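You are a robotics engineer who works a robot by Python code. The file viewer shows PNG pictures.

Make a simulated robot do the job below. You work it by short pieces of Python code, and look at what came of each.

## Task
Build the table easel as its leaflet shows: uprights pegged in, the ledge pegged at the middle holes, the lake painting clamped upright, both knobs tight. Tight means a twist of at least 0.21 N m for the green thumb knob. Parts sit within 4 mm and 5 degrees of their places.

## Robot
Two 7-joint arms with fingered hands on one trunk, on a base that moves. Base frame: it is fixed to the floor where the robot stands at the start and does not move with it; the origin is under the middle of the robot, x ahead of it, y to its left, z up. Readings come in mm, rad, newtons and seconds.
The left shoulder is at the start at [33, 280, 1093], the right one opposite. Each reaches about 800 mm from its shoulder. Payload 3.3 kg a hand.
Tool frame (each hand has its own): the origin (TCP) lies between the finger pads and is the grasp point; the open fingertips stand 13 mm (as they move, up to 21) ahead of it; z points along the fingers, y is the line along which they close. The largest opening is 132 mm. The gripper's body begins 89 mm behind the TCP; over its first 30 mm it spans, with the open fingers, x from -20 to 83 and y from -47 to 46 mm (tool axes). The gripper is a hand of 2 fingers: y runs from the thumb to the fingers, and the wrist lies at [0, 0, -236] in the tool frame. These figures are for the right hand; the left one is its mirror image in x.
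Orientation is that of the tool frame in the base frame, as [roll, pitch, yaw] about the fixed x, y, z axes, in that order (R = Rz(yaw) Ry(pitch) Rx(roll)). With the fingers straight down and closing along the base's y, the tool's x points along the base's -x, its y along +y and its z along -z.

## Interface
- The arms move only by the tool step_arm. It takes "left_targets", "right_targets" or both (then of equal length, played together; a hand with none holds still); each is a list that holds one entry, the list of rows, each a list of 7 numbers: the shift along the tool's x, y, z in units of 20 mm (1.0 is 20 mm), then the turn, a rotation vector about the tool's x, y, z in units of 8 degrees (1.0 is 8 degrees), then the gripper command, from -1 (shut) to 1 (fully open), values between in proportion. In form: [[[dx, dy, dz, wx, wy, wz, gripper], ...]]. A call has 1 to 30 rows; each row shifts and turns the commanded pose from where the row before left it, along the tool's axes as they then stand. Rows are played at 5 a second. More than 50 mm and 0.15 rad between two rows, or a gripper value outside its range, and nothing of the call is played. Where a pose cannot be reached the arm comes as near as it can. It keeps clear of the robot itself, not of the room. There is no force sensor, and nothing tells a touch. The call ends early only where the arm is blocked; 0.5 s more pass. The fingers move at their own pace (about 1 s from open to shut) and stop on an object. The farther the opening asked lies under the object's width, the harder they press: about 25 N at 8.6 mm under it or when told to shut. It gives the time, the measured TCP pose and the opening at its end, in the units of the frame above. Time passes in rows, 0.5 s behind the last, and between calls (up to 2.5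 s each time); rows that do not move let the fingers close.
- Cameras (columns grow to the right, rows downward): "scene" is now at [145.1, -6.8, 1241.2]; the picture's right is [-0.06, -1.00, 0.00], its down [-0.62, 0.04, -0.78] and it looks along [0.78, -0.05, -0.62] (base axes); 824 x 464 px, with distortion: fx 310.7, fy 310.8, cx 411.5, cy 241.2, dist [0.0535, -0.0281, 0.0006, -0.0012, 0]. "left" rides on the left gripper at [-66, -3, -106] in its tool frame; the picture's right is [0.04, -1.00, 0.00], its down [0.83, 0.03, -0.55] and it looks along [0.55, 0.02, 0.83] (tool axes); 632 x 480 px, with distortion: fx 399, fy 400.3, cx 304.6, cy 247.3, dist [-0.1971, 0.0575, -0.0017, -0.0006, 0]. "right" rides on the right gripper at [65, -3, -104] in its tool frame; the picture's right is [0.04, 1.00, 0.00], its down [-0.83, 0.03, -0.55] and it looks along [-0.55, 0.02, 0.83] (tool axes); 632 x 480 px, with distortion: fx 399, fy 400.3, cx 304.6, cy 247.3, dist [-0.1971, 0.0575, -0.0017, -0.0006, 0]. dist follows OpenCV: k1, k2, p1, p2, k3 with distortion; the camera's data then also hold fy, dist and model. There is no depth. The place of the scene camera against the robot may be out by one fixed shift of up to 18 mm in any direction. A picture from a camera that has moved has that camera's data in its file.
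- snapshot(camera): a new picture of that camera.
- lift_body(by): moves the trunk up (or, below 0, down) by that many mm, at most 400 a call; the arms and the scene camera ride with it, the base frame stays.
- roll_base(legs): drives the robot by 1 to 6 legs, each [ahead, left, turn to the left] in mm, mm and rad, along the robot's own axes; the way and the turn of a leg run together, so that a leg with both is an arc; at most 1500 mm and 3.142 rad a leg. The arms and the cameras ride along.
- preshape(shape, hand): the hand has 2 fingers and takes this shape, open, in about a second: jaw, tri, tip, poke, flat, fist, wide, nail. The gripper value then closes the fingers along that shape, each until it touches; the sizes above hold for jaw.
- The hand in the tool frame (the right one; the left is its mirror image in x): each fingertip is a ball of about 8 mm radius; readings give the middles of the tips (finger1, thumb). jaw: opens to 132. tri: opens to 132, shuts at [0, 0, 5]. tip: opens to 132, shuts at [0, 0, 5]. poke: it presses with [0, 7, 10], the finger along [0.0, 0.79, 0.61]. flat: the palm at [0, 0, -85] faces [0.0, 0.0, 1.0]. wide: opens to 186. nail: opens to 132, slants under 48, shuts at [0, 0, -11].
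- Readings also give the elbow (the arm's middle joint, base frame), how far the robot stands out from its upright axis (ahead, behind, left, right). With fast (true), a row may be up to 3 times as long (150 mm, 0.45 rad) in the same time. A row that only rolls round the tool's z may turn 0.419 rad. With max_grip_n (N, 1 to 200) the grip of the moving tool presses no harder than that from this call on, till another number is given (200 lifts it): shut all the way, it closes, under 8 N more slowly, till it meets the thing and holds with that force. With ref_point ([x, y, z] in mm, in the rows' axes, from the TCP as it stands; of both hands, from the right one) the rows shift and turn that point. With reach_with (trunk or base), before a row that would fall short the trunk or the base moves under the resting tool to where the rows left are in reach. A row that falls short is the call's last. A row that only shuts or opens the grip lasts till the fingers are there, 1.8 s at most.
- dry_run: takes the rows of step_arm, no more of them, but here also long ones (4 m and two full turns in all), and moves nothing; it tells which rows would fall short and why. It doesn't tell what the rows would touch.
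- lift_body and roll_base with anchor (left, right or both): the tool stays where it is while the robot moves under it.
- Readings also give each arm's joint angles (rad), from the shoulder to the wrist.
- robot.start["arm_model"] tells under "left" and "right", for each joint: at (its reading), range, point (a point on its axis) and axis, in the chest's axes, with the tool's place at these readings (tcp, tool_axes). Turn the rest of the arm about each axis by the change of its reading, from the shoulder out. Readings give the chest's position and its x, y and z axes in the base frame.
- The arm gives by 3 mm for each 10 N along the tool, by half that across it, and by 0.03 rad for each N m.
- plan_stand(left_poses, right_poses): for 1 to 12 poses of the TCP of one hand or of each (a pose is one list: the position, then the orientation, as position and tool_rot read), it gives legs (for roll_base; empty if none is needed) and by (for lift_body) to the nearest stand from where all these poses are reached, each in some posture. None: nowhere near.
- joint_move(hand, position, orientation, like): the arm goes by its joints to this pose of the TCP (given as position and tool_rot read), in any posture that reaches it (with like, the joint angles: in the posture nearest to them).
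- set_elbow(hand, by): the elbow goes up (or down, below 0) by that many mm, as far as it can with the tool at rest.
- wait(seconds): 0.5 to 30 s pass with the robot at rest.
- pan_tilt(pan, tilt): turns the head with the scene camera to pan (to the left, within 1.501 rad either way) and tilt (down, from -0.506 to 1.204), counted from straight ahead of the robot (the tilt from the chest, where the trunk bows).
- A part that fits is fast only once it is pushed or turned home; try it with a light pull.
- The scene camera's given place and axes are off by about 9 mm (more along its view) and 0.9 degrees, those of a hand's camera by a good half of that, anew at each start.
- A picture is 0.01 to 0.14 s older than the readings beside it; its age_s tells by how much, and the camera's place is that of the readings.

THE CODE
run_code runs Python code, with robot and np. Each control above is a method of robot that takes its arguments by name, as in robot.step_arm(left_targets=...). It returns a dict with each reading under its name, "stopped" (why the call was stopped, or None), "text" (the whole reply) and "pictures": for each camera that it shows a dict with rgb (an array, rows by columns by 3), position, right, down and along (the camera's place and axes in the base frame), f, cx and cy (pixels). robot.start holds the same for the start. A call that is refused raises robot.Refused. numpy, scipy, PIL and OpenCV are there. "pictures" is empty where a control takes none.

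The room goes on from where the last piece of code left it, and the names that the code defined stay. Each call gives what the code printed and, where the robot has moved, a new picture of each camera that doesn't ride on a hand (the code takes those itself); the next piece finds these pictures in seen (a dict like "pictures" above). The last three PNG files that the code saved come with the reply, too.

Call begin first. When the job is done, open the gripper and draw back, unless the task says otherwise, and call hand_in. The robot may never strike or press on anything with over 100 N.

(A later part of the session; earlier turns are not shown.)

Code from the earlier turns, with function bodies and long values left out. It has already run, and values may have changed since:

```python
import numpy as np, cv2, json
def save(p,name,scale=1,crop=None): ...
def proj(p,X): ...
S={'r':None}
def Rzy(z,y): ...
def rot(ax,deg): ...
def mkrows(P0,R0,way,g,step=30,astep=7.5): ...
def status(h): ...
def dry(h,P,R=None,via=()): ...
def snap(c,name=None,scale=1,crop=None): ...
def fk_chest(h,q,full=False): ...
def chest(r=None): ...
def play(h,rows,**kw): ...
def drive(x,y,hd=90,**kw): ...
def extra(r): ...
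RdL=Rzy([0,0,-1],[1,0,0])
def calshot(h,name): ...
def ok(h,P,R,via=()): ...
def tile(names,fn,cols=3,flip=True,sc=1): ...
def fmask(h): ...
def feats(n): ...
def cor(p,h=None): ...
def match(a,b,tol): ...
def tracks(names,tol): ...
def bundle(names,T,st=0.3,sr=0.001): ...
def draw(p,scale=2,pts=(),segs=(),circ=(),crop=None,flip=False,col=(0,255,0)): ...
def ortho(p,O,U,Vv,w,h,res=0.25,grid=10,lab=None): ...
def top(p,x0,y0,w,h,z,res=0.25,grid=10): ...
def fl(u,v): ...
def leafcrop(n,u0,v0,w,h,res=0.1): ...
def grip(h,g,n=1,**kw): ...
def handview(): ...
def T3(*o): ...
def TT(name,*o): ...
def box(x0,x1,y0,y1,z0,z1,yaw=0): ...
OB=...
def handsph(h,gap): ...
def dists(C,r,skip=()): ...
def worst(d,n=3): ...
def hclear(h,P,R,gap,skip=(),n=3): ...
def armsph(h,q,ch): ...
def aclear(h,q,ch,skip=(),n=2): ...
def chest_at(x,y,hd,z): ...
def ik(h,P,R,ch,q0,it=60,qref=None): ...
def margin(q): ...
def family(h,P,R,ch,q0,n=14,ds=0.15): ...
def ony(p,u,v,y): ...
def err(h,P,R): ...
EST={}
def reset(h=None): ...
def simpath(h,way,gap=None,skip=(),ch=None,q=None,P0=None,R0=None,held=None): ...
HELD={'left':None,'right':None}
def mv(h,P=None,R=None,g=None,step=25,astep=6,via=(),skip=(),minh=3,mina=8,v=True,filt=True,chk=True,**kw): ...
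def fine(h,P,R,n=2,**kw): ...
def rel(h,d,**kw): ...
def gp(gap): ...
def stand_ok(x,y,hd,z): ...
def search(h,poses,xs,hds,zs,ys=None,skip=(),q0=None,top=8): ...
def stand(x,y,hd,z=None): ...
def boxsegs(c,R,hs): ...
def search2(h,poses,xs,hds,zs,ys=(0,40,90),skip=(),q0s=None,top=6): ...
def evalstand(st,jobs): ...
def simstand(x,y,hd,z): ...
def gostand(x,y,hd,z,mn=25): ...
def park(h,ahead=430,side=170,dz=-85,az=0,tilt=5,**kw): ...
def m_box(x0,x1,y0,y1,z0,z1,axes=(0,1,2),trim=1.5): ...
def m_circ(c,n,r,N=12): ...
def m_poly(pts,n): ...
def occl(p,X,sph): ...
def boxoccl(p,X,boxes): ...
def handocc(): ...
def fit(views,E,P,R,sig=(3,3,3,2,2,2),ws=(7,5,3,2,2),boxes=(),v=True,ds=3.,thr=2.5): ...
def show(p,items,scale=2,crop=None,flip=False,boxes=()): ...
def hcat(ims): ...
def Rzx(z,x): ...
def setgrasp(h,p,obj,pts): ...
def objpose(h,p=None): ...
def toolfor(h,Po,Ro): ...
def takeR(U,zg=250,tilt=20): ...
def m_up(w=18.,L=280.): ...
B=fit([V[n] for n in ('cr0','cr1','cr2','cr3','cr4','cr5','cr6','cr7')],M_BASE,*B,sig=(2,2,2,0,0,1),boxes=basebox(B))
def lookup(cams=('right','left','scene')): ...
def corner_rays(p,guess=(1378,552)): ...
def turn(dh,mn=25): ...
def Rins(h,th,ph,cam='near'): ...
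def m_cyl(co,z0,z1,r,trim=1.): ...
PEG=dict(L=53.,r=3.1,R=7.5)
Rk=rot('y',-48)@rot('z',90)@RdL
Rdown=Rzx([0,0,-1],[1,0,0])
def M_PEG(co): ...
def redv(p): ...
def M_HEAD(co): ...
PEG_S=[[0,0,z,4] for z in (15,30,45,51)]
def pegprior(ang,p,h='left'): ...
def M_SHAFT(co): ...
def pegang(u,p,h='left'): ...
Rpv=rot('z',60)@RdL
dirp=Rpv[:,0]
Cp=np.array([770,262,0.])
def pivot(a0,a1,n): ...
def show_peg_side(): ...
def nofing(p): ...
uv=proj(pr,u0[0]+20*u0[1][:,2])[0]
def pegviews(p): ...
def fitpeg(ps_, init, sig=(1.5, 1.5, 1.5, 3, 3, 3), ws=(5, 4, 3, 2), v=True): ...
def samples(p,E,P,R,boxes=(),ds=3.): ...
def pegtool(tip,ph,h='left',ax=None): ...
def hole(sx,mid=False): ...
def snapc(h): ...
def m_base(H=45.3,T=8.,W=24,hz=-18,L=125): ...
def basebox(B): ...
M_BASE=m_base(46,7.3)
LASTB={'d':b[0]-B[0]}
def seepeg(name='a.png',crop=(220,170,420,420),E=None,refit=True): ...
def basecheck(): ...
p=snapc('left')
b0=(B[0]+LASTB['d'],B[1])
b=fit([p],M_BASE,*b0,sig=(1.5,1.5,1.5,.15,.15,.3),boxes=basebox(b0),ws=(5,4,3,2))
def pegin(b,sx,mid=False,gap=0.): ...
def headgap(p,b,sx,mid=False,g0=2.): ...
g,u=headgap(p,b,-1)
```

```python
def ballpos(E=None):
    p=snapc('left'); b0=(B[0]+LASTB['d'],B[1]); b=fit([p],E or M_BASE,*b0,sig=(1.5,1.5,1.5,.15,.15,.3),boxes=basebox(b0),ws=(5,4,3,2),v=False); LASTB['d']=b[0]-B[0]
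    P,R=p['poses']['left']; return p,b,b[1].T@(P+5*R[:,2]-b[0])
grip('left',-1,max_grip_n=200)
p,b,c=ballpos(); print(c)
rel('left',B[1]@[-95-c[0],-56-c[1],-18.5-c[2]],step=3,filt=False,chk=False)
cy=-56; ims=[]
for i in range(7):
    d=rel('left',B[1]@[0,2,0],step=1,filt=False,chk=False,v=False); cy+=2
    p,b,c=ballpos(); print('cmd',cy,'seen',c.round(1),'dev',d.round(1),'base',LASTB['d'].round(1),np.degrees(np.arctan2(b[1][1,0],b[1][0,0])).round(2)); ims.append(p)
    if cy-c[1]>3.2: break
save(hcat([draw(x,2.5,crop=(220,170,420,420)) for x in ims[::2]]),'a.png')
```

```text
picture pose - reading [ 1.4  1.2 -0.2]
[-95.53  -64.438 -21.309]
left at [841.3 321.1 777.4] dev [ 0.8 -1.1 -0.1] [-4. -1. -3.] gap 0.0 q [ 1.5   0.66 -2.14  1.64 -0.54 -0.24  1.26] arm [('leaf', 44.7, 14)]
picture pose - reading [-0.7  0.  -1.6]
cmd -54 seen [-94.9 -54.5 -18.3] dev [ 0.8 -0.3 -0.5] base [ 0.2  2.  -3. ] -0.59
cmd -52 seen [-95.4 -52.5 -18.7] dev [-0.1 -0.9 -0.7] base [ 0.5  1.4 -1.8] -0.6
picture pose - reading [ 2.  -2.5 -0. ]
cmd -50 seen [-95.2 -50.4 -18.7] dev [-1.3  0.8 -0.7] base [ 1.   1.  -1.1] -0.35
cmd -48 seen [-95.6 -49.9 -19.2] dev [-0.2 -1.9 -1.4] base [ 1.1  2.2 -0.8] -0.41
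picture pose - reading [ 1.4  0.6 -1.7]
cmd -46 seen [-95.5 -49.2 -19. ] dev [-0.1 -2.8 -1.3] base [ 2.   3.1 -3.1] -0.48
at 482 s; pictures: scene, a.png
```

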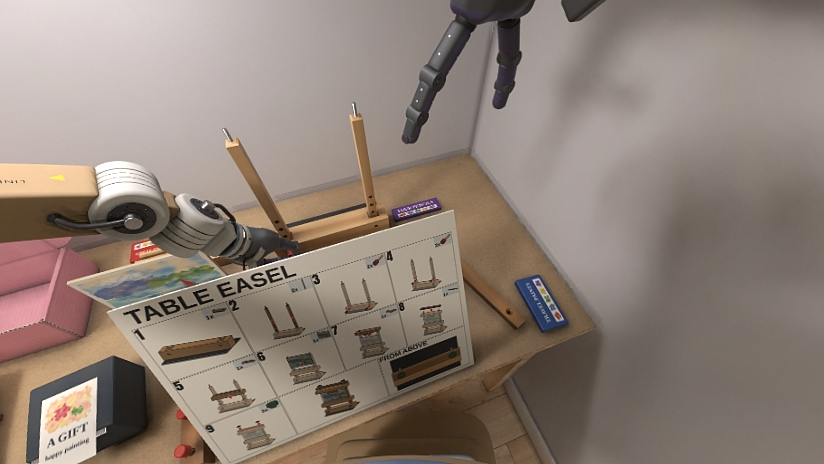

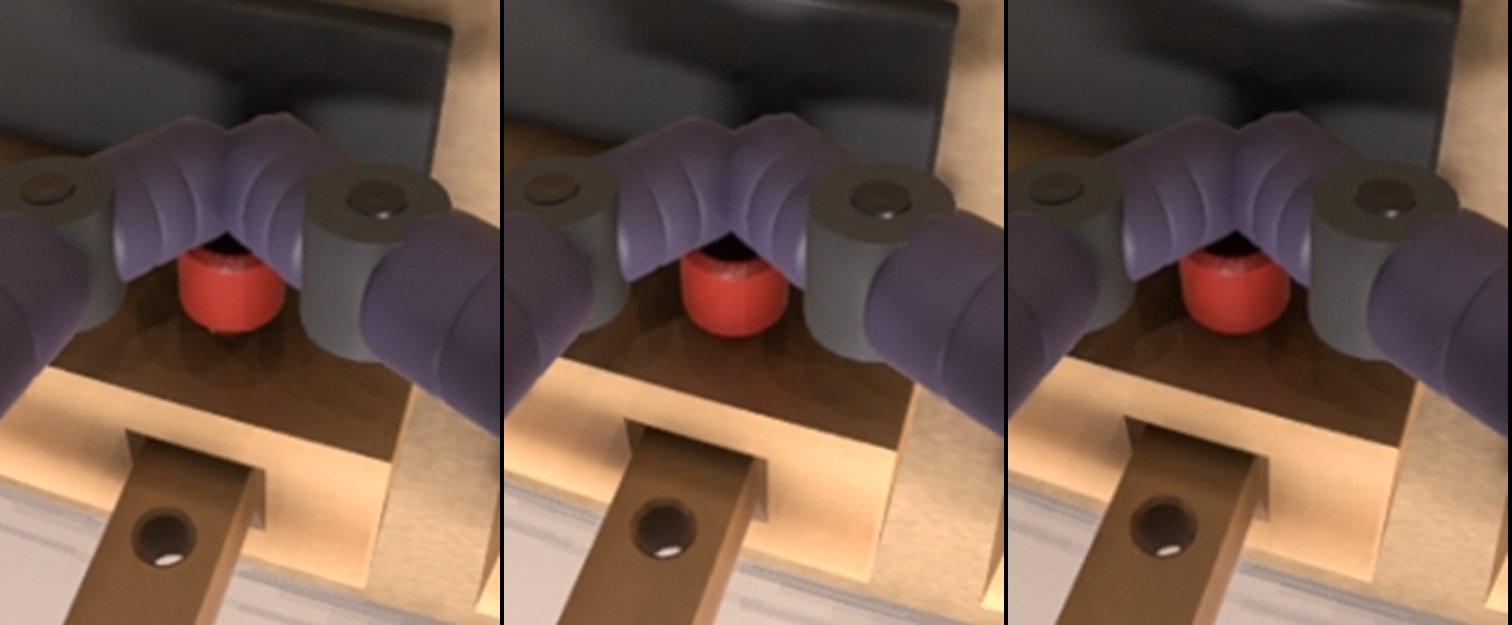

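```python
rel('left',B[1]@[0,-22,0],step=5,filt=False,chk=False); grip('left',gp(40))
p,b,c=ballpos(); g,u=headgap(p,b,-1,g0=1); print('head gap',g,LASTB['d'])
a=hcat([show(nofing(p),[(M_HEAD,*u),(M_BASE,*b)],3,boxes=basebox(b),crop=(220,170,420,420))])
mv('left',EST['left'][0]+[0,30,60],None,step=12)
mv('left',[850,320,880],rot('y',-15)@rot('x',-8)@RdL,step=12)
p,b,c=ballpos(); g,u=headgap(p,b,-1,g0=1); print('head gap',g,LASTB['d'])
uv=proj(p,u[0])[0]
save(hcat([a,draw(p,8,crop=(uv[0]-45,uv[1]-45,uv[0]+45,uv[1]+45))]),'a.png')
```

```text
left at [840.6 309.2 776.5] dev [ 0.2 -1.  -1. ] [-2. -1. -3.] gap 0.0 q [ 1.5   0.68 -2.13  1.7  -0.55 -0.29  1.28] arm [('leaf', 31.9, 14)]
picture pose - reading [ 0.9 -0.4 -0.2]
head gap 0.9509554084972028 [ 1.215  2.028 -2.046]
left at [839.4 338.6 836.6] dev [-1.  -1.6 -0.9] [-4. -1. -4.] gap 40.8 q [ 1.64  0.71 -2.09  1.7  -0.68 -0.17  1.31] arm [('upL', 66.0, 14)]
Traceback (most recent call last):
  File "code94", line 6, in <module>
    mv('left',[850,320,880],rot('y',-15)@rot('x',-8)@RdL,step=12)
    ~~^^^^^^^^^^^^^^^^^^^^^^^^^^^^^^^^^^^^^^^^^^^^^^^^^^^^^^^^^^^
  File "code31", line 34, in mv
    if s['hand'][0][1]<minh or s['arm'][0][1]<mina: raise Exception('clearance '+str(s))
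                                                    ^^^^^^^^^^^^^^^^^^^^^^^^^^^^^^^^^^^^
Exception: clearance {'hand': [('upL', -2.3, 32), ('base', 34.6, 9), ('paint', 48.9, 15)], 'arm': [('upL', 16.6, 14), ('leaf', 92.9, 14)], 'err': np.float64(0.0), 'margin': np.float64(0.46), 'q': array([ 1.745,  0.472, -2.104,  1.267, -0.959,  0.491,  1.222])}
at 486 s; pictures: scene
```

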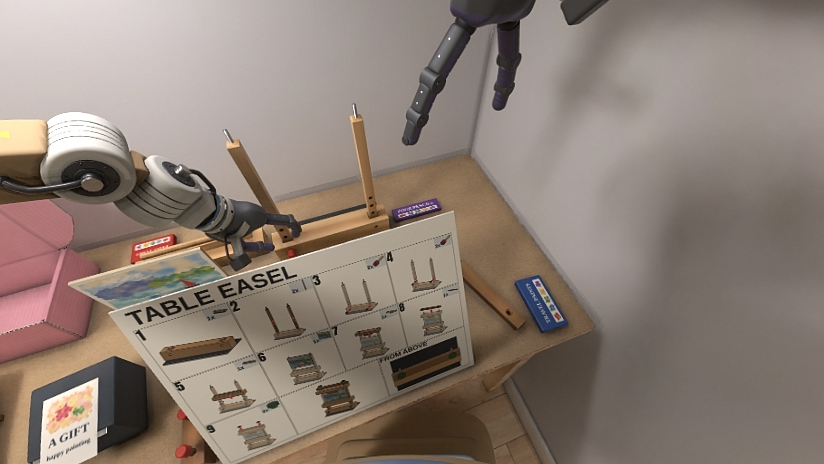

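```python
p,b,c=ballpos(); g,u=headgap(p,b,-1,g0=1); print('head gap',g,LASTB['d']); uv=proj(p,u[0])[0]
im0=draw(p,6,crop=(uv[0]-45,uv[1]-45,uv[0]+45,uv[1]+45))
OB['pegBL']=box(834,850,336,354,765,781)
def to_holder(i):
    y=(197,147,97,47)[i-1]; C=np.array([656.4,y-0.4,794.5]); sk=[f'peg{i}']
    grip('left',gp(23))
    mv('left',[770,300,930],rot('y',-20)@rot('z',35)@RdL)
    mv('left',[650,265,920],rot('y',-40)@rot('z',80)@RdL)
    mv('left',C+[-30,0,90],Rk,via=[([625,230,900],Rk)])
    fine('left',C+[-4,0,22]-5*Rk[:,2],Rk,n=1,step=15,skip=sk)
    return C
def center_peg(i,C):
    sk=[f'peg{i}']
    for k in range(2):
        p=snapc('left'); pg=fit([redv(p)],M_HEAD,C,Rdown,sig=(3,3,.7,.3,.3,0),ws=(12,8,5,3,2),v=False)
        P,R=p['poses']['left']; d=P+5*R[:,2]-pg[0]; print('ball - head',d.round(1))
        rel('left',[0.3-d[0],1.0-d[1],-d[2] if k==0 else 0],filt=False,skip=sk,minh=-1,step=5,v=False)
    p=snapc('left'); pg=fit([redv(p)],M_HEAD,pg[0],Rdown,sig=(3,3,.7,.3,.3,0),ws=(8,5,3,2),v=False); P,R=p['poses']['left']; print('ball - head',(P+5*R[:,2]-pg[0]).round(1),P)
    return show(p,[(M_HEAD,*pg)],2.5,crop=(150,140,470,360))
C=to_holder(2); im=center_peg(2,C)
save(hcat([im0,im]),'a.png')
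```

```text
picture pose - reading [ 1.   0.1 -0.6]
head gap 1.0467255607766381 [ 0.876  1.729 -1.949]
left at [771.4 299.  929.5] dev [ 1.4 -1.  -0.5] [3. 1. 1.] gap 24.5 q [ 1.88  0.95 -1.98  1.8  -1.03  0.24  1.86] arm [('upL', 138.4, 14)]
left at [649.  266.  920.1] dev [-1.   1.   0.1] [-3. -1. -1.] gap 24.5 q [ 1.74  1.51 -1.93  1.77 -0.93  0.52  2.11] arm [('leaf', 186.9, 14)]
left at [627.1 147.9 882.9] dev [ 0.7  1.3 -1.6] [ 4.  5. -2.] gap 24.5 q [ 1.65  1.88 -2.12  2.02 -0.74  0.52  2.08] arm [('gift', 176.0, 14)]
left at [649.8 145.4 818.5] dev [ 1.2 -1.2 -1.3] [-5. -0. -4.] gap 24.5 q [ 1.54  1.64 -2.43  1.92 -0.28  0.46  2.12] arm [('gift', 111.7, 14)]
picture pose - reading [-0.1 -1.6 -0.4]
ball - head [-3.2 -1.5 20.4]
picture pose - reading [ 1.  -0.9 -0.3]
ball - head [1.  0.9 0.2]
picture pose - reading [ 1.  -0.9 -0.2]
ball - head [ 0.9  1.3 -0.1] [653.943 147.563 798.606]
at 497 s; pictures: scene, a.png
```

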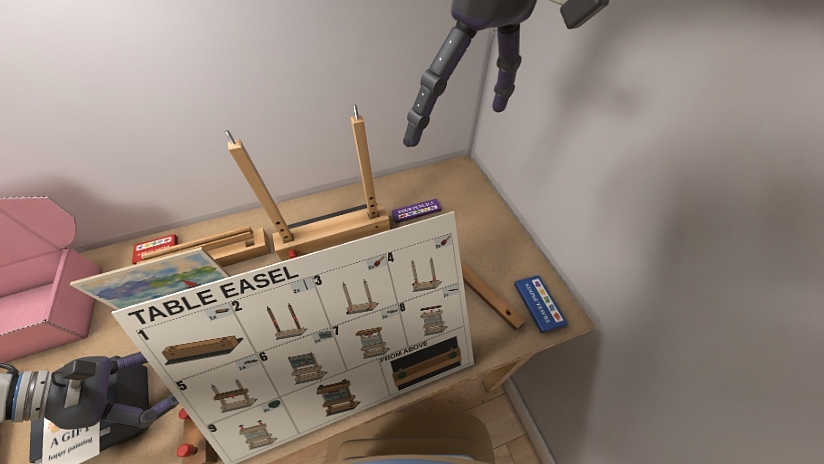

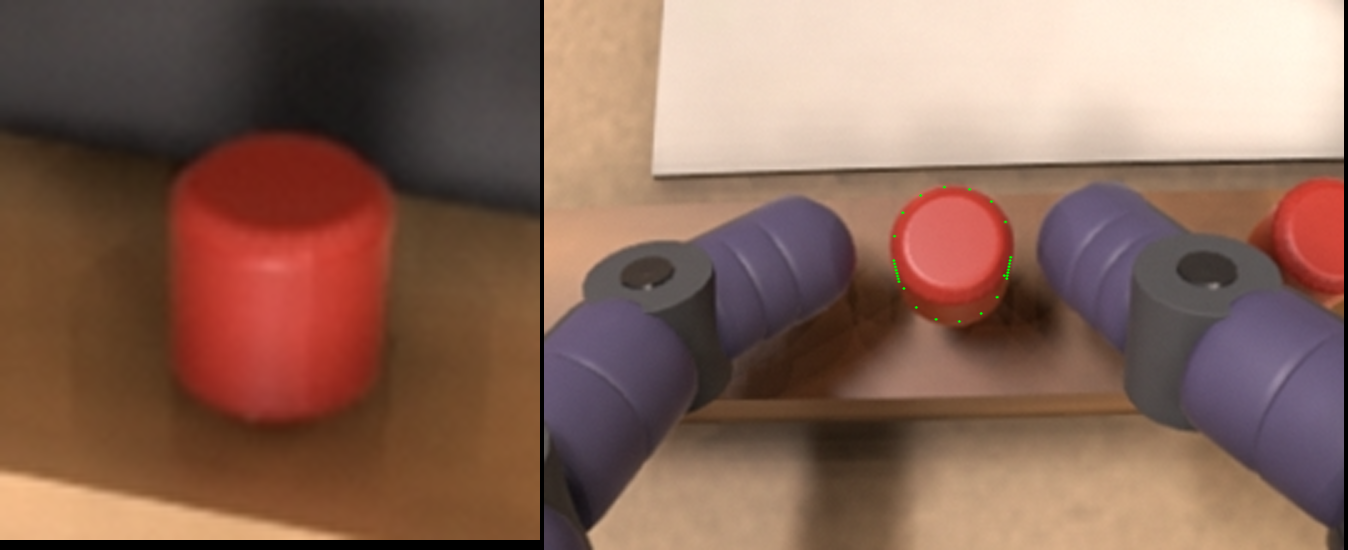

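```python
def take_peg(i):
    rel('left',[-0.2,-0.2,1],filt=False,chk=False,v=False)
    g=grip('left',-1,n=2,max_grip_n=200); print('gap',g); assert 9.5<g<14
    rel('left',[0,0,48],step=5,filt=False,chk=False); a=snapc('left'); del OB[f'peg{i}']
    assert S['r']['left_finger_gap']>9.5
    rel('left',[-25,0,45],step=15,v=False)
    mv('left',[700,262,880],rot('y',-25)@rot('z',75)@RdL,via=[([625,240,895],Rk)])
    return a
def tip_peg(lean):
    fine('left',Cp+[0,0,790],Rpv,n=2)
    ims=pivot(48,76,3)
    Pe=EST['left'][0].copy()
    mv('left',Pe+dirp*1,Rpv@rot('y',-lean),step=2,astep=2,minh=0,filt=False)
    rel('left',[0,0,35],step=6,minh=0); return ims[-1],snapc('left')
def measure_peg(p,ang):
    u0=pegprior(ang,p); P,R=p['poses']['left']; u0=(u0[0]+R@[-1.2,1.0,-1.7],u0[1])
    uh=fit([redv(nofing(p))],M_HEAD,*u0,sig=(1.5,1.5,1,0.01,0.01,0.01),ws=(8,5,3,2),v=False)
    u=fitpeg([p],uh,sig=(.7,.7,.7,4,4,4),ws=(8,6,4,3,2)); print(pegang(u,p)); return u
a=take_peg(2); b_,c_=tip_peg(14)
u=measure_peg(c_,78)
save(hcat([draw(a,3,crop=(220,170,420,420)),draw(b_,3,crop=(220,170,420,420)),show(nofing(c_),[(M_PEG,*u)],3,crop=(220,170,420,420))]),'a.png')
```

```text
gap 13.8
left at [652.8 149.5 849.6] dev [0.9 1.1 1.7] [-2. -0. -0.] gap 13.8 q [ 1.42  1.7  -2.19  1.99 -0.4   0.46  2.14] arm [('gift', 139.7, 14)]
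picture pose - reading [ 0.  -1.  -1.2]
left at [700.2 261.9 881.3] dev [ 0.2 -0.1  1.3] [ 3. -5.  1.] gap 13.8 q [ 1.57  1.29 -1.77  1.92 -1.    0.16  2.3 ] arm [('leaf', 106.0, 14)]
left at [770.9 262.6 789.2] dev [ 0.9  0.6 -0.8] [-3. -4. -3.] gap 13.8 q [ 1.52  0.62 -1.97  1.65 -1.14 -0.09  2.42] arm [('leaf', 44.5, 14)]
left at [773.9 259.3 774.4] dev [-0.6 -0.1  0.1] [ 2. -7.  8.] gap 13.9 q [ 1.48  0.6  -1.97  1.63 -1.11 -0.12  2.42] arm [('leaf', 37.0, 14)]
picture pose - reading [ 1.8 -1.8 -0. ]
left at [779.1 256.2 767. ] dev [ 1.  -1.1  0.1] [ 2. -4.  8.] gap 13.9 q [ 1.46  0.58 -1.97  1.61 -1.1  -0.13  2.42] arm [('leaf', 34.1, 14)]
picture pose - reading [-0.2  0.3 -1.3]
left at [780.  255.  757.1] dev [-0.4 -1.  -1.8] [ 1. -6.  8.] gap 13.9 q [ 1.44  0.57 -1.97  1.59 -1.08 -0.14  2.42] arm [('leaf', 33.0, 14)]
picture pose - reading [ 0.9 -0.5  0.1]
left at [779.6 256.3 758.2] dev [ 0.  -0.1 -0.7] [ 0. -1.  7.] gap 13.9 q [ 1.39  0.72 -1.92  1.53 -0.94  0.06  2.2 ] arm [('leaf', 62.5, 14)]
left at [780.6 256.3 793.4] dev [ 1.  -0.2 -0.5] [ 1. -2.  8.] gap 13.8 q [ 1.48  0.76 -1.92  1.62 -0.99  0.09  2.26] arm [('leaf', 64.1, 14)]
picture pose - reading [ 0.1 -0.2 -1.6]
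fit P [780.41 256.07 788.42] d [ 0.01  0.01 -0.13] rot [0.94 1.96 0.29] n 72 med 0.21 sd [0.19 0.14 0.55 3.17 1.81 1.68]
(array([ 1. , -0.1, -1.8]), np.float64(80.2), np.float64(-0.3))
at 514 s; pictures: scene, a.png
```

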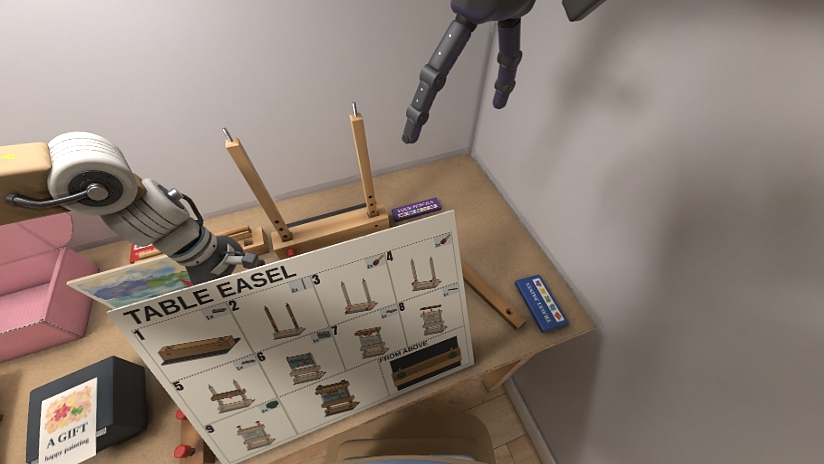

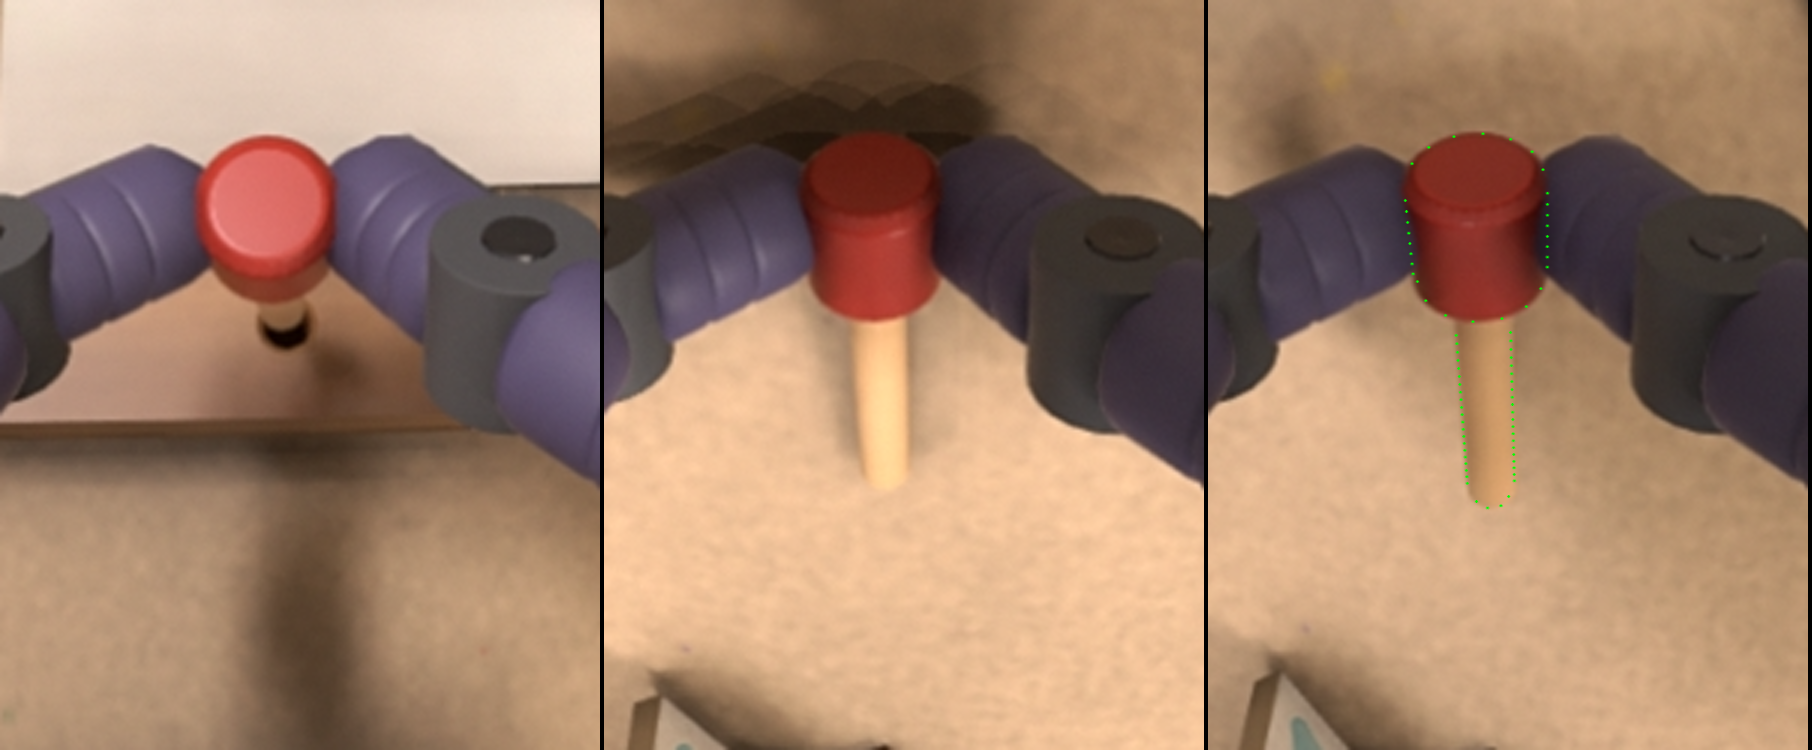

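```python
setgrasp('left',c_,u,PEG_S)
Pt,Rt=pegtool(hole(1)+LASTB['d']-15*B[1][:,1],-20); print(Pt,Rt[:,2])
w=[([850,280,805],rot('y',-8)@rot('z',35)@RdL),([900,288,805],Rt),(Pt+[0,0,15],Rt)]
print(simpath('left',w,held=HELD['left']))
mv('left',*w[-1],via=w[:-1],step=15,astep=4)
fine('left',Pt,Rt,n=1,step=8)
p,b,u,tip=seepeg()
```

```text
grasp [ 1.  -0.1  3.2] ball centre in part [ 0.1  1.9 -0.7]
[1031.57   284.891  775.075] [ 0.34   0.167 -0.926]
{'hand': [('pegBL', 9.0, 37), ('base', 9.4, 37), ('gusR', 24.0, 30)], 'arm': [('leaf', 29.0, 14), ('upL', 39.4, 14)], 'err': np.float64(0.0), 'margin': np.float64(0.46), 'q': array([ 1.462,  0.06 , -2.016,  1.16 , -0.744, -0.089,  1.501])}
left at [1031.4  284.5  790.7] dev [-0.2 -0.3  0.6] [-0. -1.  1.] gap 13.8 q [ 1.46  0.08 -1.99  1.2  -0.76 -0.12  1.5 ] arm [('leaf', 25.9, 14)]
left at [1030.   283.2  774.3] dev [-1.6 -1.6 -0.8] [ 2. -1.  1.] gap 13.8 q [ 1.42  0.07 -2.    1.16 -0.73 -0.12  1.48] arm [('leaf', 24.9, 14)]
base d [ 0.4  1.3 -2.7] peg (array([ 1. , -0.1, -1.9]), np.float64(80.4), np.float64(-0.5)) tip [ 94.1 -39.8 -18.3] axis [-0.011  1.     0.002]
at 521 s; pictures: scene, a.png
```

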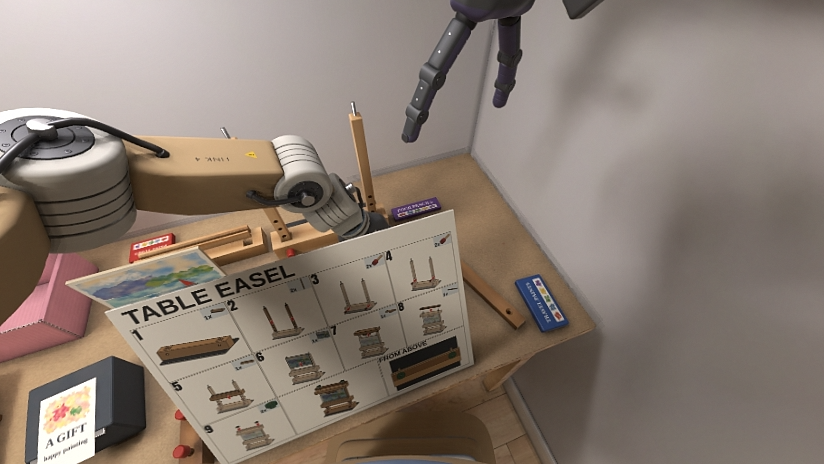

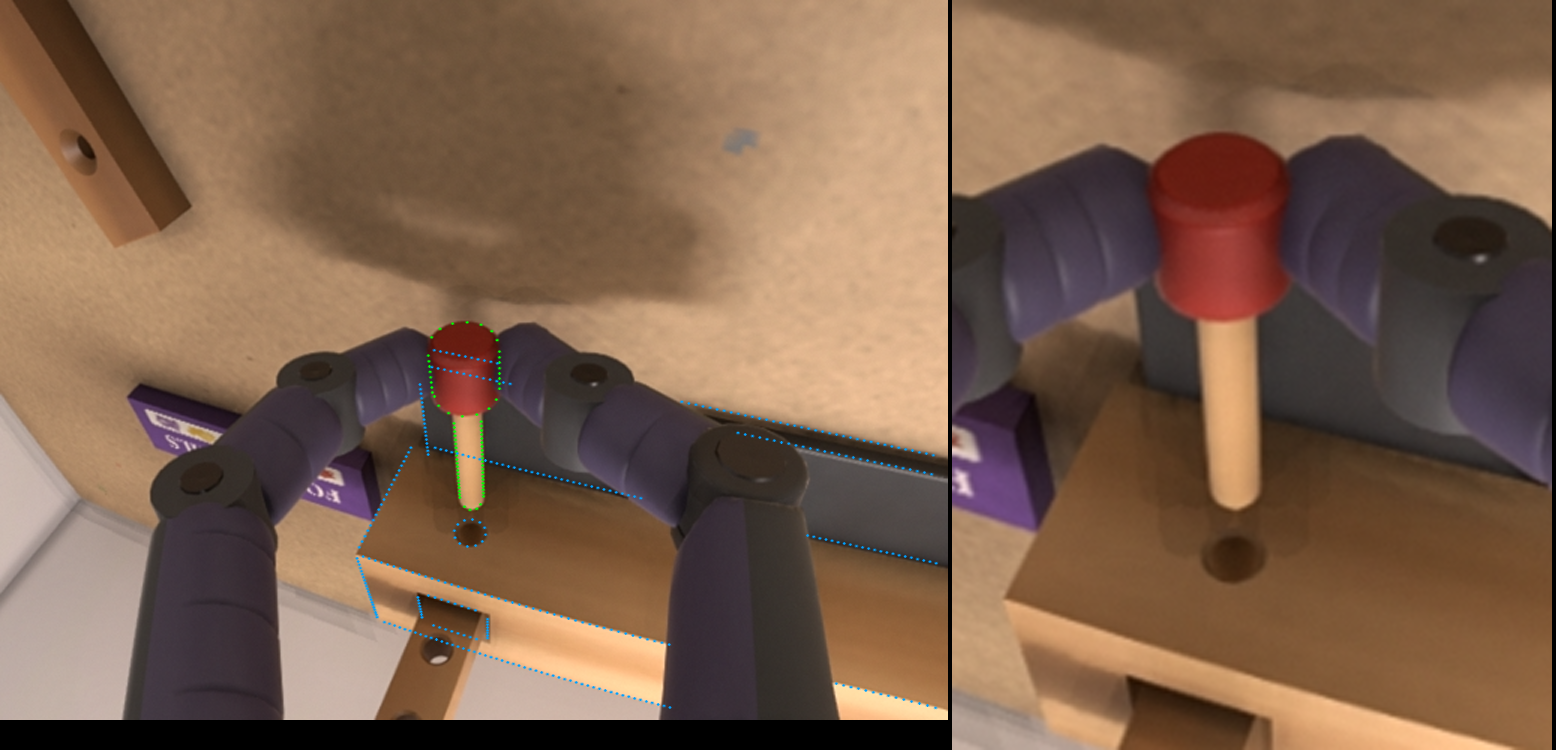

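```python
HELD['left']=None
def toward(tip,target,**kw): return rel('left',B[1]@(np.array(target)-tip),filt=False,minh=-1,**kw)
toward(tip,[95,-27.5,-17.8],step=4)
p,b,u,tip=seepeg(); a=draw(p,3,crop=(220,170,420,420))
assert abs(tip[0]-95)<1.5 and abs(tip[2]+18)<1.5
toward(tip,[95,-18,-17.8],step=2)
p,b,u,tip=seepeg(refit=False)
save(hcat([a,draw(p,3,crop=(220,170,420,420))]),'a.png')
```

```text
left at [1031.4  296.7  775.5] dev [-0.7  0.   0.2] [-1. -0.  0.] gap 13.8 q [ 1.42  0.06 -2.    1.09 -0.73 -0.08  1.44] arm [('leaf', 36.1, 13)]
picture pose - reading [ 0.3 -1.  -0.2]
base d [ 0.7  0.8 -1.5] peg (array([ 1. , -0. , -1.9]), np.float64(80.4), np.float64(-0.5)) tip [ 95.  -26.8 -18. ] axis [-0.013  1.     0.001]
left at [1031.4  304.1  775.3] dev [-0.8 -1.4 -0.2] [-1. -0.  0.] gap 13.8 q [ 1.42  0.05 -2.01  1.04 -0.73 -0.05  1.42] arm [('leaf', 43.2, 13)]
picture pose - reading [ 1.   0.2 -0.5]
base d [ 1.3  1.9 -2.2] peg (array([ 1. , -0.1, -1.8]), np.float64(80.2), np.float64(-0.3)) tip [ 95.2 -19.7 -18.1] axis [-0.003  1.    -0.003]
at 524 s; pictures: scene, a.png
```

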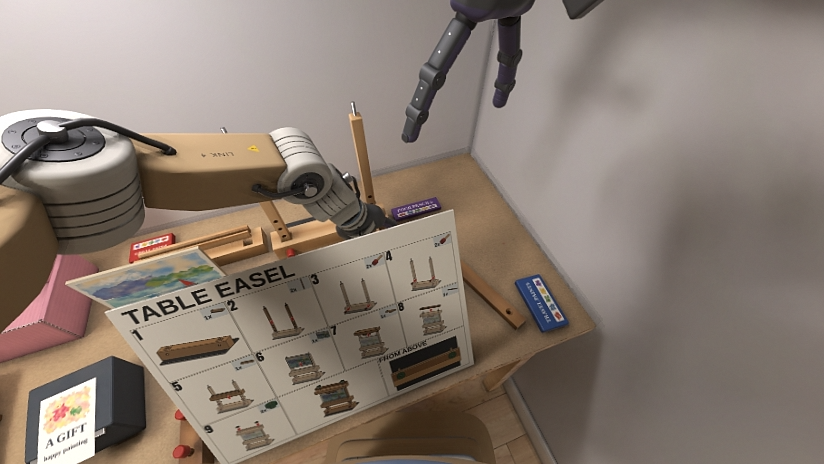

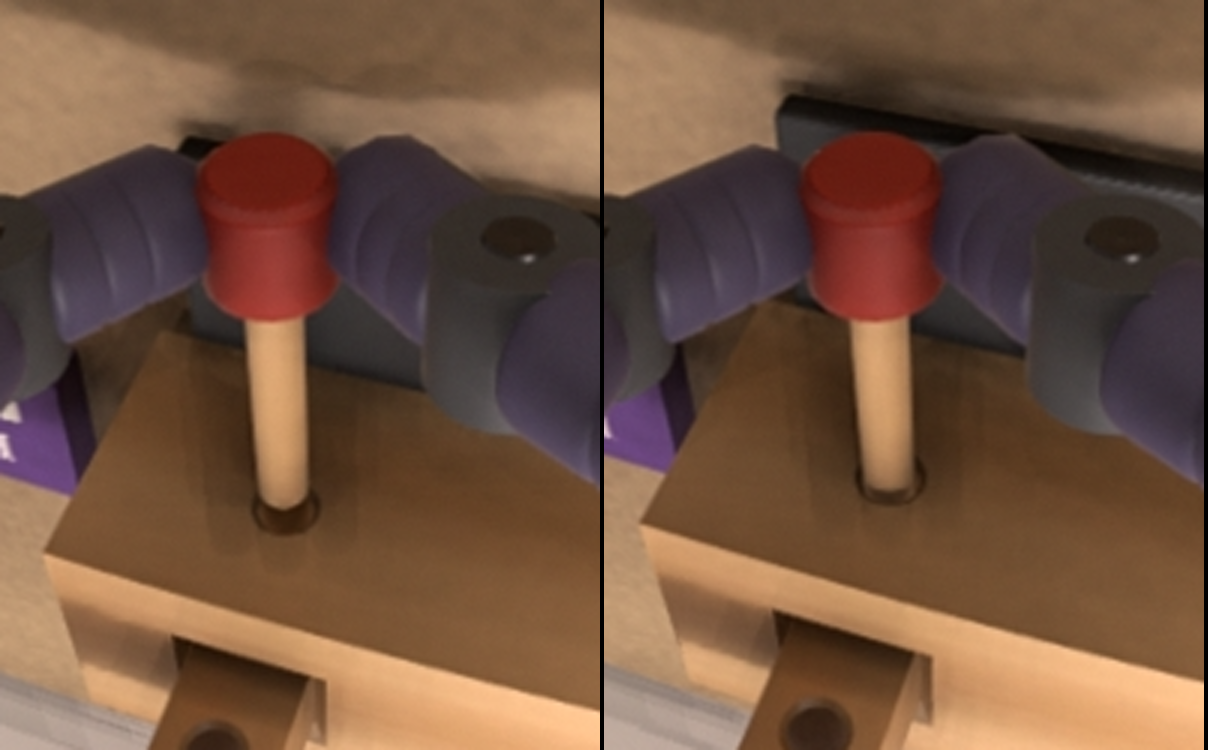

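```python
def feed(y0,y1,E=None,step=5,lag=2.8):
    cy=y0
    while cy<y1-0.1:
        dy=min(step,y1-cy); cy+=dy
        d=rel('left',B[1]@[0,dy,0],step=2,filt=False,minh=-2,v=False)
        print('cmd',round(cy,1),'dev',d.round(1),'gap',S['r']['left_finger_gap'],end=' '); p,b,u,tip=seepeg(refit=False,E=E)
        if cy-tip[1]>lag: print('resistance'); break
    return p,b,u,tip
p,b,u,tip=feed(-19.3,14)
```

```text
cmd -14.3 dev [-1.2 -1.8 -0.9] gap 13.8 picture pose - reading [1.5 0.6 0.7]
base d [ 2.4  1.9 -1. ] peg (array([ 1. , -0.1, -1.8]), np.float64(80.2), np.float64(-0.3)) tip [ 94.1 -14.7 -18.6] axis [-0.004  1.    -0.001]
cmd -9.3 dev [ 0.4  1.  -0.4] gap 13.8 picture pose - reading [-0.7 -1.3 -0.1]
base d [ 1.2  1.5 -1.7] peg (array([ 1. , -0.1, -1.8]), np.float64(80.2), np.float64(-0.3)) tip [ 94.5  -8.5 -18.2] axis [-0.005  1.    -0.003]
cmd -4.3 dev [ 0.1 -0.7 -0.7] gap 13.8 picture pose - reading [ 0.2 -2.1 -0.4]
base d [ 3.   3.3 -4.6] peg (array([ 1. , -0.1, -1.8]), np.float64(80.2), np.float64(-0.3)) tip [ 93.5  -7.6 -16. ] axis [-0.004  1.    -0.008]
resistance
at 526 s; pictures: scene, a.png
```

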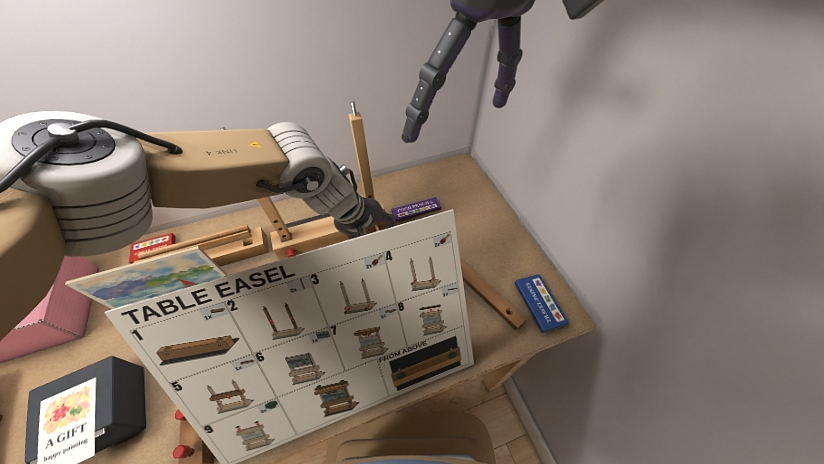

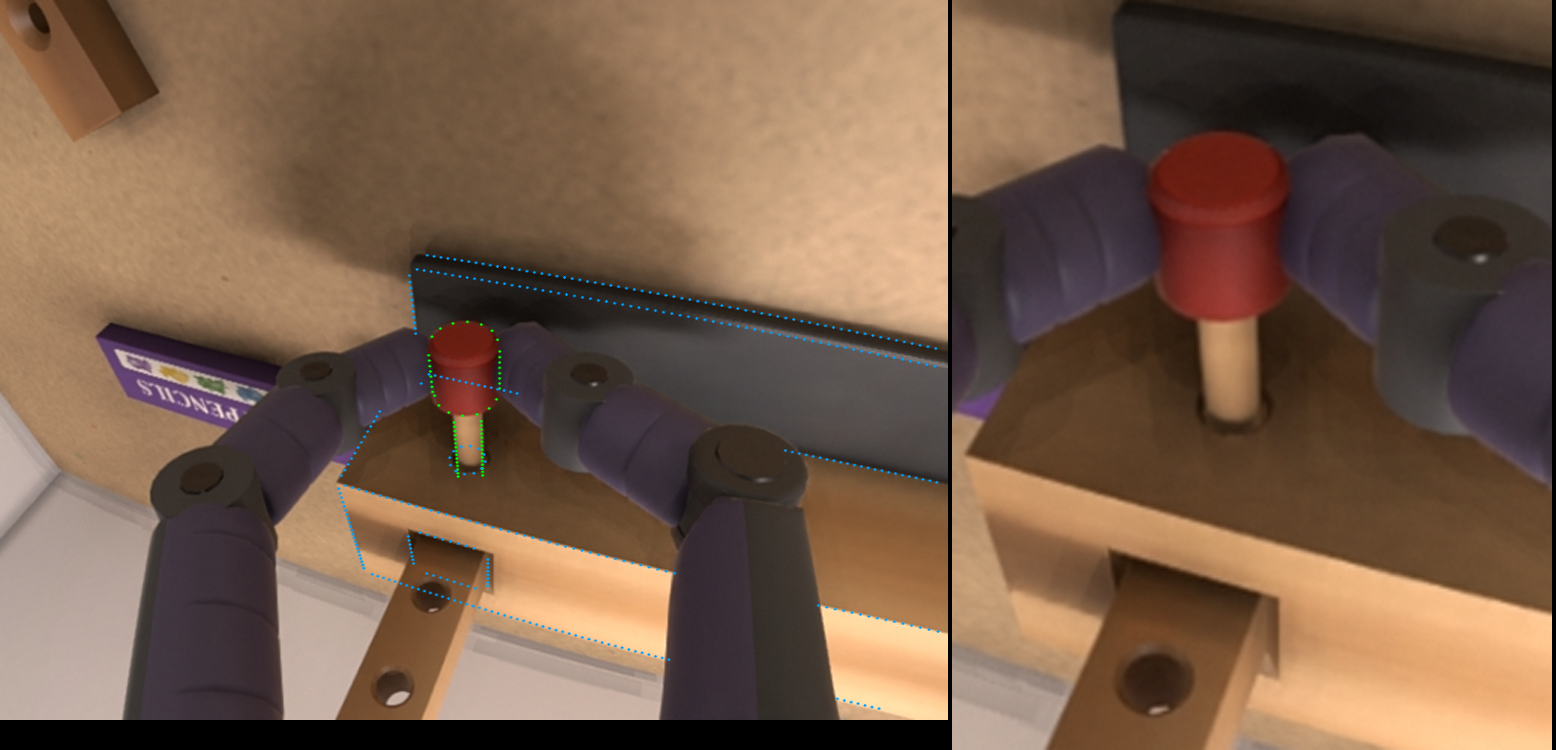

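```python
D0=np.array([1.0,1.7,-1.7])
def fitbase(p,E=None):
    b0=(B[0]+D0,B[1]); b=fit([p],E or M_BASE,*b0,sig=(1.,1.,1.,.1,.1,.2),boxes=basebox(b0),ws=(6,4,3,2),v=False); LASTB['d']=b[0]-B[0]; return b
def seepeg(name='a.png',crop=(220,170,420,420),E=None,refit=True):
    p=snapc('left'); E=E or M_BASE; b=fitbase(p,E); u=objpose('left',p)
    if refit: u=fitpeg([p],u,sig=(.5,.5,.5,2,2,2),v=False)
    tip=b[1].T@(u[0]+PEG['L']*u[1][:,2]-b[0]); print('base d',LASTB['d'].round(1),'peg',pegang(u,p) if refit else '','tip',tip.round(1),'axis',b[1].T@u[1][:,2])
    save(hcat([show(nofing(p),[(M_PEG,*u),(E,*b)],1.5,boxes=basebox(b)),draw(p,3,crop=crop)]),name); return p,b,u,tip
def ballpos(E=None):
    p=snapc('left'); b=fitbase(p,E); P,R=p['poses']['left']; return p,b,b[1].T@(P+5*R[:,2]-b[0])
def feed(y0,y1,E=None,step=5,lag=2.8):
    cy=y0
    while cy<y1-0.1:
        dy=min(step,y1-cy); cy+=dy
        d=rel('left',B[1]@[0,dy,0],step=2,filt=False,minh=-4,v=False)
        print('cmd',round(cy,1),'dev',d.round(1),'gap',S['r']['left_finger_gap'],end=' '); p,b,u,tip=seepeg(refit=False,E=E)
        if ((cy-tip[1])-d[1])/2>lag: print('resistance'); break
    return p,b,u,tip
p,b,u,tip=feed(-4.3,14,step=4)
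```

```text
cmd -0.3 dev [-0.3 -0.6 -0.9] gap 13.8 picture pose - reading [0.6 0.9 0.7]
base d [ 1.2  2.1 -1.3] peg  tip [ 95.2   0.4 -18.2] axis [-0.002  1.    -0.001]
cmd 3.7 dev [0.1 0.7 0.1] gap 13.9 picture pose - reading [ 0.3 -1.9 -1. ]
base d [ 1.3  0.6 -2. ] peg  tip [ 95.2   4.4 -18.4] axis [-0.002  1.    -0.003]
cmd 7.7 dev [-0.3 -0.3  0.2] gap 13.9 base d [ 1.4  1.8 -1.2] peg  tip [ 94.9   8.8 -18.3] axis [-0.003  1.    -0.002]
cmd 11.7 dev [-0.8 -2.4 -0. ] gap 14.0 picture pose - reading [ 0.5 -0.8 -0.7]
base d [ 0.9  1.5 -2.3] peg  tip [ 94.9  10.2 -18. ] axis [-0.008  1.    -0.005]
cmd 14.0 dev [-0.8 -1.1  0.1] gap 14.0 picture pose - reading [ 0.3 -0.9 -0.5]
base d [ 1.1  1.6 -2.2] peg  tip [ 94.5  13.6 -17.7] axis [-0.009  1.    -0.004]
at 530 s; pictures: scene, a.png
```

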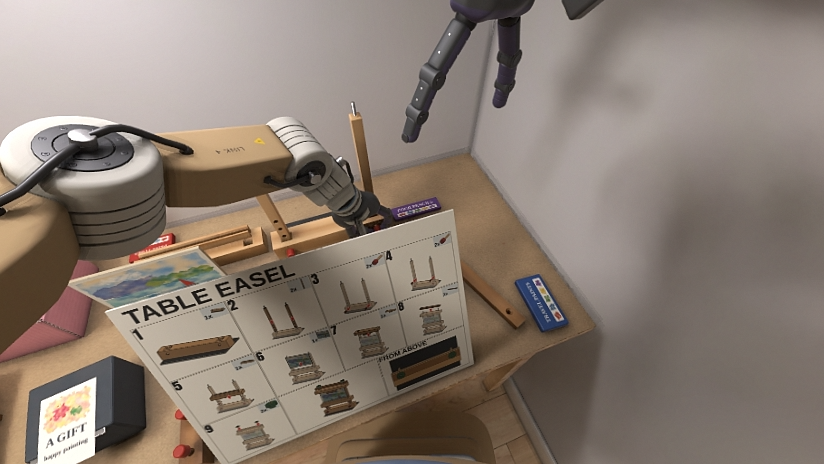

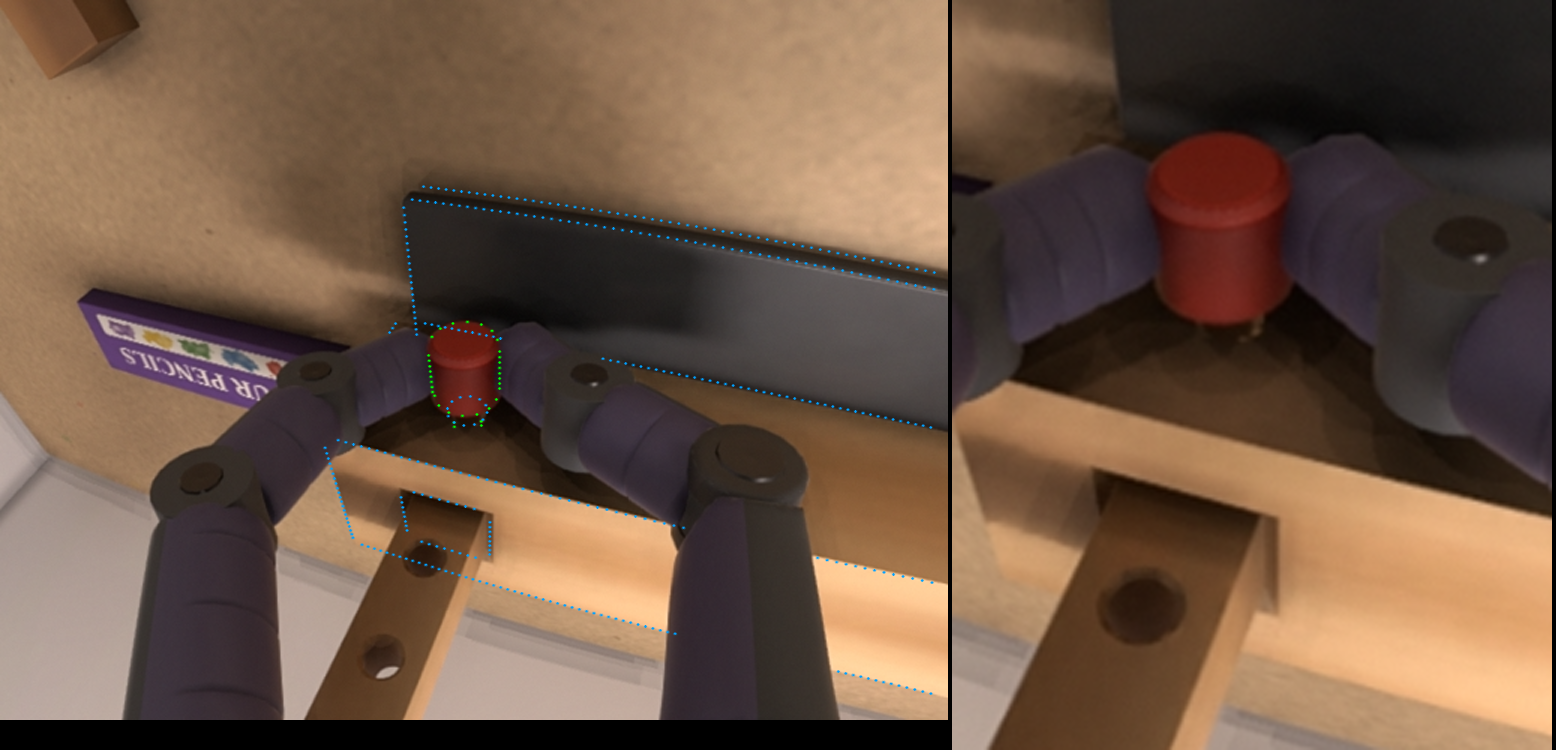

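```python
import inspect
status()
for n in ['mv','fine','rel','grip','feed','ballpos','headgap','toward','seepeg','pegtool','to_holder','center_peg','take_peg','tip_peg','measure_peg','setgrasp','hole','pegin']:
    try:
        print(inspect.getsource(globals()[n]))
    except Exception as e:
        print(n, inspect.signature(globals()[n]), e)
print({k:v for k,v in OB.items() if 'peg' in k})
```

```text
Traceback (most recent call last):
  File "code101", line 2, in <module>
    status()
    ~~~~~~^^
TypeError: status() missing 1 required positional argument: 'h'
at 530 s; pictures: none, as the robot has not moved
```

```python
status('left'); status('right')
print(list(OB.keys()))
```

```text
left P [1031.7  337.7  775.6] z [ 0.34   0.164 -0.926] y [ 0.939 -0.014  0.343] gap 14.0 q [1.403, -0.019, -2.033, 0.796, -0.716, 0.105, 1.319] elb [ 774.  180. 1143.]
right P [1119.1  190.6 1130. ] z [-0.175 -0.001 -0.985] y [-0.926 -0.341  0.165] gap 130.7 q [2.356, -0.096, -2.224, 1.068, -1.141, 1.124, 0.51] elb [1203.  -47. 1397.]
save (p, name, scale=1, crop=None)
K_of (p)
Rc (p)
ray (p, u, v)
onz (p, u, v, z)
proj (p, X)
tri (obs)
tf (X)
t2b (X)
b2t (X)
cam_t (p)
upd (r)
pose (h, r=None)
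basepose ()
Rzy (z, y)
rot (ax, deg)
mkrows (P0, R0, way, g, step=30, astep=7.5)
play (h, rows, **kw)
status (h)
go (h, P, R=None, g=None, step=30, astep=7.5, via=(), v=True, **kw)
dry (h, P, R=None, via=())
snap (c, name=None, scale=1, crop=None)
fk_chest (h, q, full=False)
chest (r=None)
drive (x, y, hd=90, **kw)
extra (r)
calshot (h, name)
ok (h, P, R, via=())
tile (names, fn, cols=3, flip=True, sc=1)
least_squares (fun, x0, jac='2-point', bounds=(-inf, inf), method='trf', ftol=1e-08, xtol=1e-08, gtol=1e-08, x_scale=None, loss='linear', f_scale=1.0, diff_step=None, tr_solver=None, tr_options=None, jac_sparsity=None, max_nfev=None, verbose=0, args=(), kwargs=None, callback=None, workers=None)
fmask (h)
feats (n)
cor (p, h=None)
match (a, b, tol)
tracks (names, tol)
bundle (names, T, st=0.3, sr=0.001)
draw (p, scale=2, pts=(), segs=(), circ=(), crop=None, flip=False, col=(0, 255, 0))
ortho (p, O, U, Vv, w, h, res=0.25, grid=10, lab=None)
top (p, x0, y0, w, h, z, res=0.25, grid=10)
fl (u, v)
leafcrop (n, u0, v0, w, h, res=0.1)
snapc (h)
grip (h, g, n=1, **kw)
handview ()
T3 (*o)
TT (name, *o)
box (x0, x1, y0, y1, z0, z1, yaw=0)
handsph (h, gap)
dists (C, r, skip=())
worst (d, n=3)
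hclear (h, P, R, gap, skip=(), n=3)
armsph (h, q, ch)
aclear (h, q, ch, skip=(), n=2)
chest_at (x, y, hd, z)
ik (h, P, R, ch, q0, it=60, qref=None)
margin (q)
family (h, P, R, ch, q0, n=14, ds=0.15)
ony (p, u, v, y)
err (h, P, R)
reset (h=None)
simpath (h, way, gap=None, skip=(), ch=None, q=None, P0=None, R0=None, held=None)
mv (h, P=None, R=None, g=None, step=25, astep=6, via=(), skip=(), minh=3, mina=8, v=True, filt=True, chk=True, **kw)
fine (h, P, R, n=2, **kw)
rel (h, d, **kw)
gp (gap)
stand_ok (x, y, hd, z)
search (h, poses, xs, hds, zs, ys=None, skip=(), q0=None, top=8)
stand (x, y, hd, z=None)
boxsegs (c, R, hs)
search2 (h, poses, xs, hds, zs, ys=(0, 40, 90), skip=(), q0s=None, top=6)
evalstand (st, jobs)
simstand (x, y, hd, z)
gostand (x, y, hd, z, mn=25)
park (h, ahead=430, side=170, dz=-85, az=0, tilt=5, **kw)
map_coordinates (input, coordinates, output=None, order=3, mode='constant', cval=0.0, prefilter=True)
gaussian_filter (input, sigma, order=0, output=None, mode='reflect', cval=0.0, truncate=4.0, *, radius=None, axes=None)
m_box (x0, x1, y0, y1, z0, z1, axes=(0, 1, 2), trim=1.5)
m_circ (c, n, r, N=12)
m_poly (pts, n)
occl (p, X, sph)
boxoccl (p, X, boxes)
handocc ()
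samples (p, E, P, R, boxes=(), ds=3.0)
fit (views, E, P, R, sig=(3, 3, 3, 2, 2, 2), ws=(7, 5, 3, 2, 2), boxes=(), v=True, ds=3.0, thr=2.5)
show (p, items, scale=2, crop=None, flip=False, boxes=())
hcat (ims)
Rzx (z, x)
setgrasp (h, p, obj, pts)
objpose (h, p=None)
toolfor (h, Po, Ro)
takeR (U, zg=250, tilt=20)
m_up (w=18.0, L=280.0)
basebox (B)
m_base (H=45.3, T=8.0, W=24, hz=-18, L=125)
lookup (cams=('right', 'left', 'scene'))
corner_rays (p, guess=(1378, 552))
turn (dh, mn=25)
Rins (h, th, ph, cam='near')
m_cyl (co, z0, z1, r, trim=1.0)
M_PEG (co)
_samples (p, E, P, R, boxes=(), ds=3.0)
redv (p)
M_HEAD (co)
pegprior (ang, p, h='left')
M_SHAFT (co)
fitpeg (ps_, init, sig=(1.5, 1.5, 1.5, 3, 3, 3), ws=(5, 4, 3, 2), v=True)
pegang (u, p, h='left')
pivot (a0, a1, n)
show_peg_side ()
nofing (p)
pegviews (p)
_s2 (p, E, P, R, boxes=(), ds=3.0)
pegtool (tip, ph, h='left', ax=None)
hole (sx, mid=False)
seepeg (name='a.png', crop=(220, 170, 420, 420), E=None, refit=True)
basecheck ()
pegin (b, sx, mid=False, gap=0.0)
headgap (p, b, sx, mid=False, g0=2.0)
ballpos (E=None)
to_holder (i)
center_peg (i, C)
take_peg (i)
tip_peg (lean)
measure_peg (p, ang)
toward (tip, target, **kw)
fitbase (p, E=None)
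['table', 'wall', 'wallR', 'leaf', 'gusL', 'gusR', 'gift', 'pink', 'lid', 'paint', 'pstand', 'holder', 'base', 'foot', 'clampbar', 'pencils', 'tubes', 'table2', 'peg3', 'peg4', 'lamp', 'upR', 'ledge', 'rail', 'upL', 'pegBL']
at 530 s; pictures: none, as the robot has not moved
```

```python
print(grip('left',gp(28)))
rel('left',B[1]@[0,-32,0],step=5,filt=False,minh=-4)
print(grip('left',-1,n=2))
p,b,c=ballpos(); print('ball',c.round(1))
g_,u=headgap(p,b,1,g0=7); print('headgap',g_)
save(show(p,[(M_HEAD,*u),(M_BASE,*b)],1.5,boxes=basebox(b)),'a.png')
```

```text
29.1
left at [1030.7  305.7  776.3] dev [-1.4 -1.   0.8] [ 0. -2.  1.] gap 29.7 q [ 1.43  0.04 -2.03  1.04 -0.71 -0.04  1.43] arm [('leaf', 43.0, 13)]
0.0
picture pose - reading [ 0.8 -0.2 -2.3]
ball [ 95.1 -71.9 -18.5]
headgap 5.842892900557171
at 535 s; pictures: scene, a.png
```

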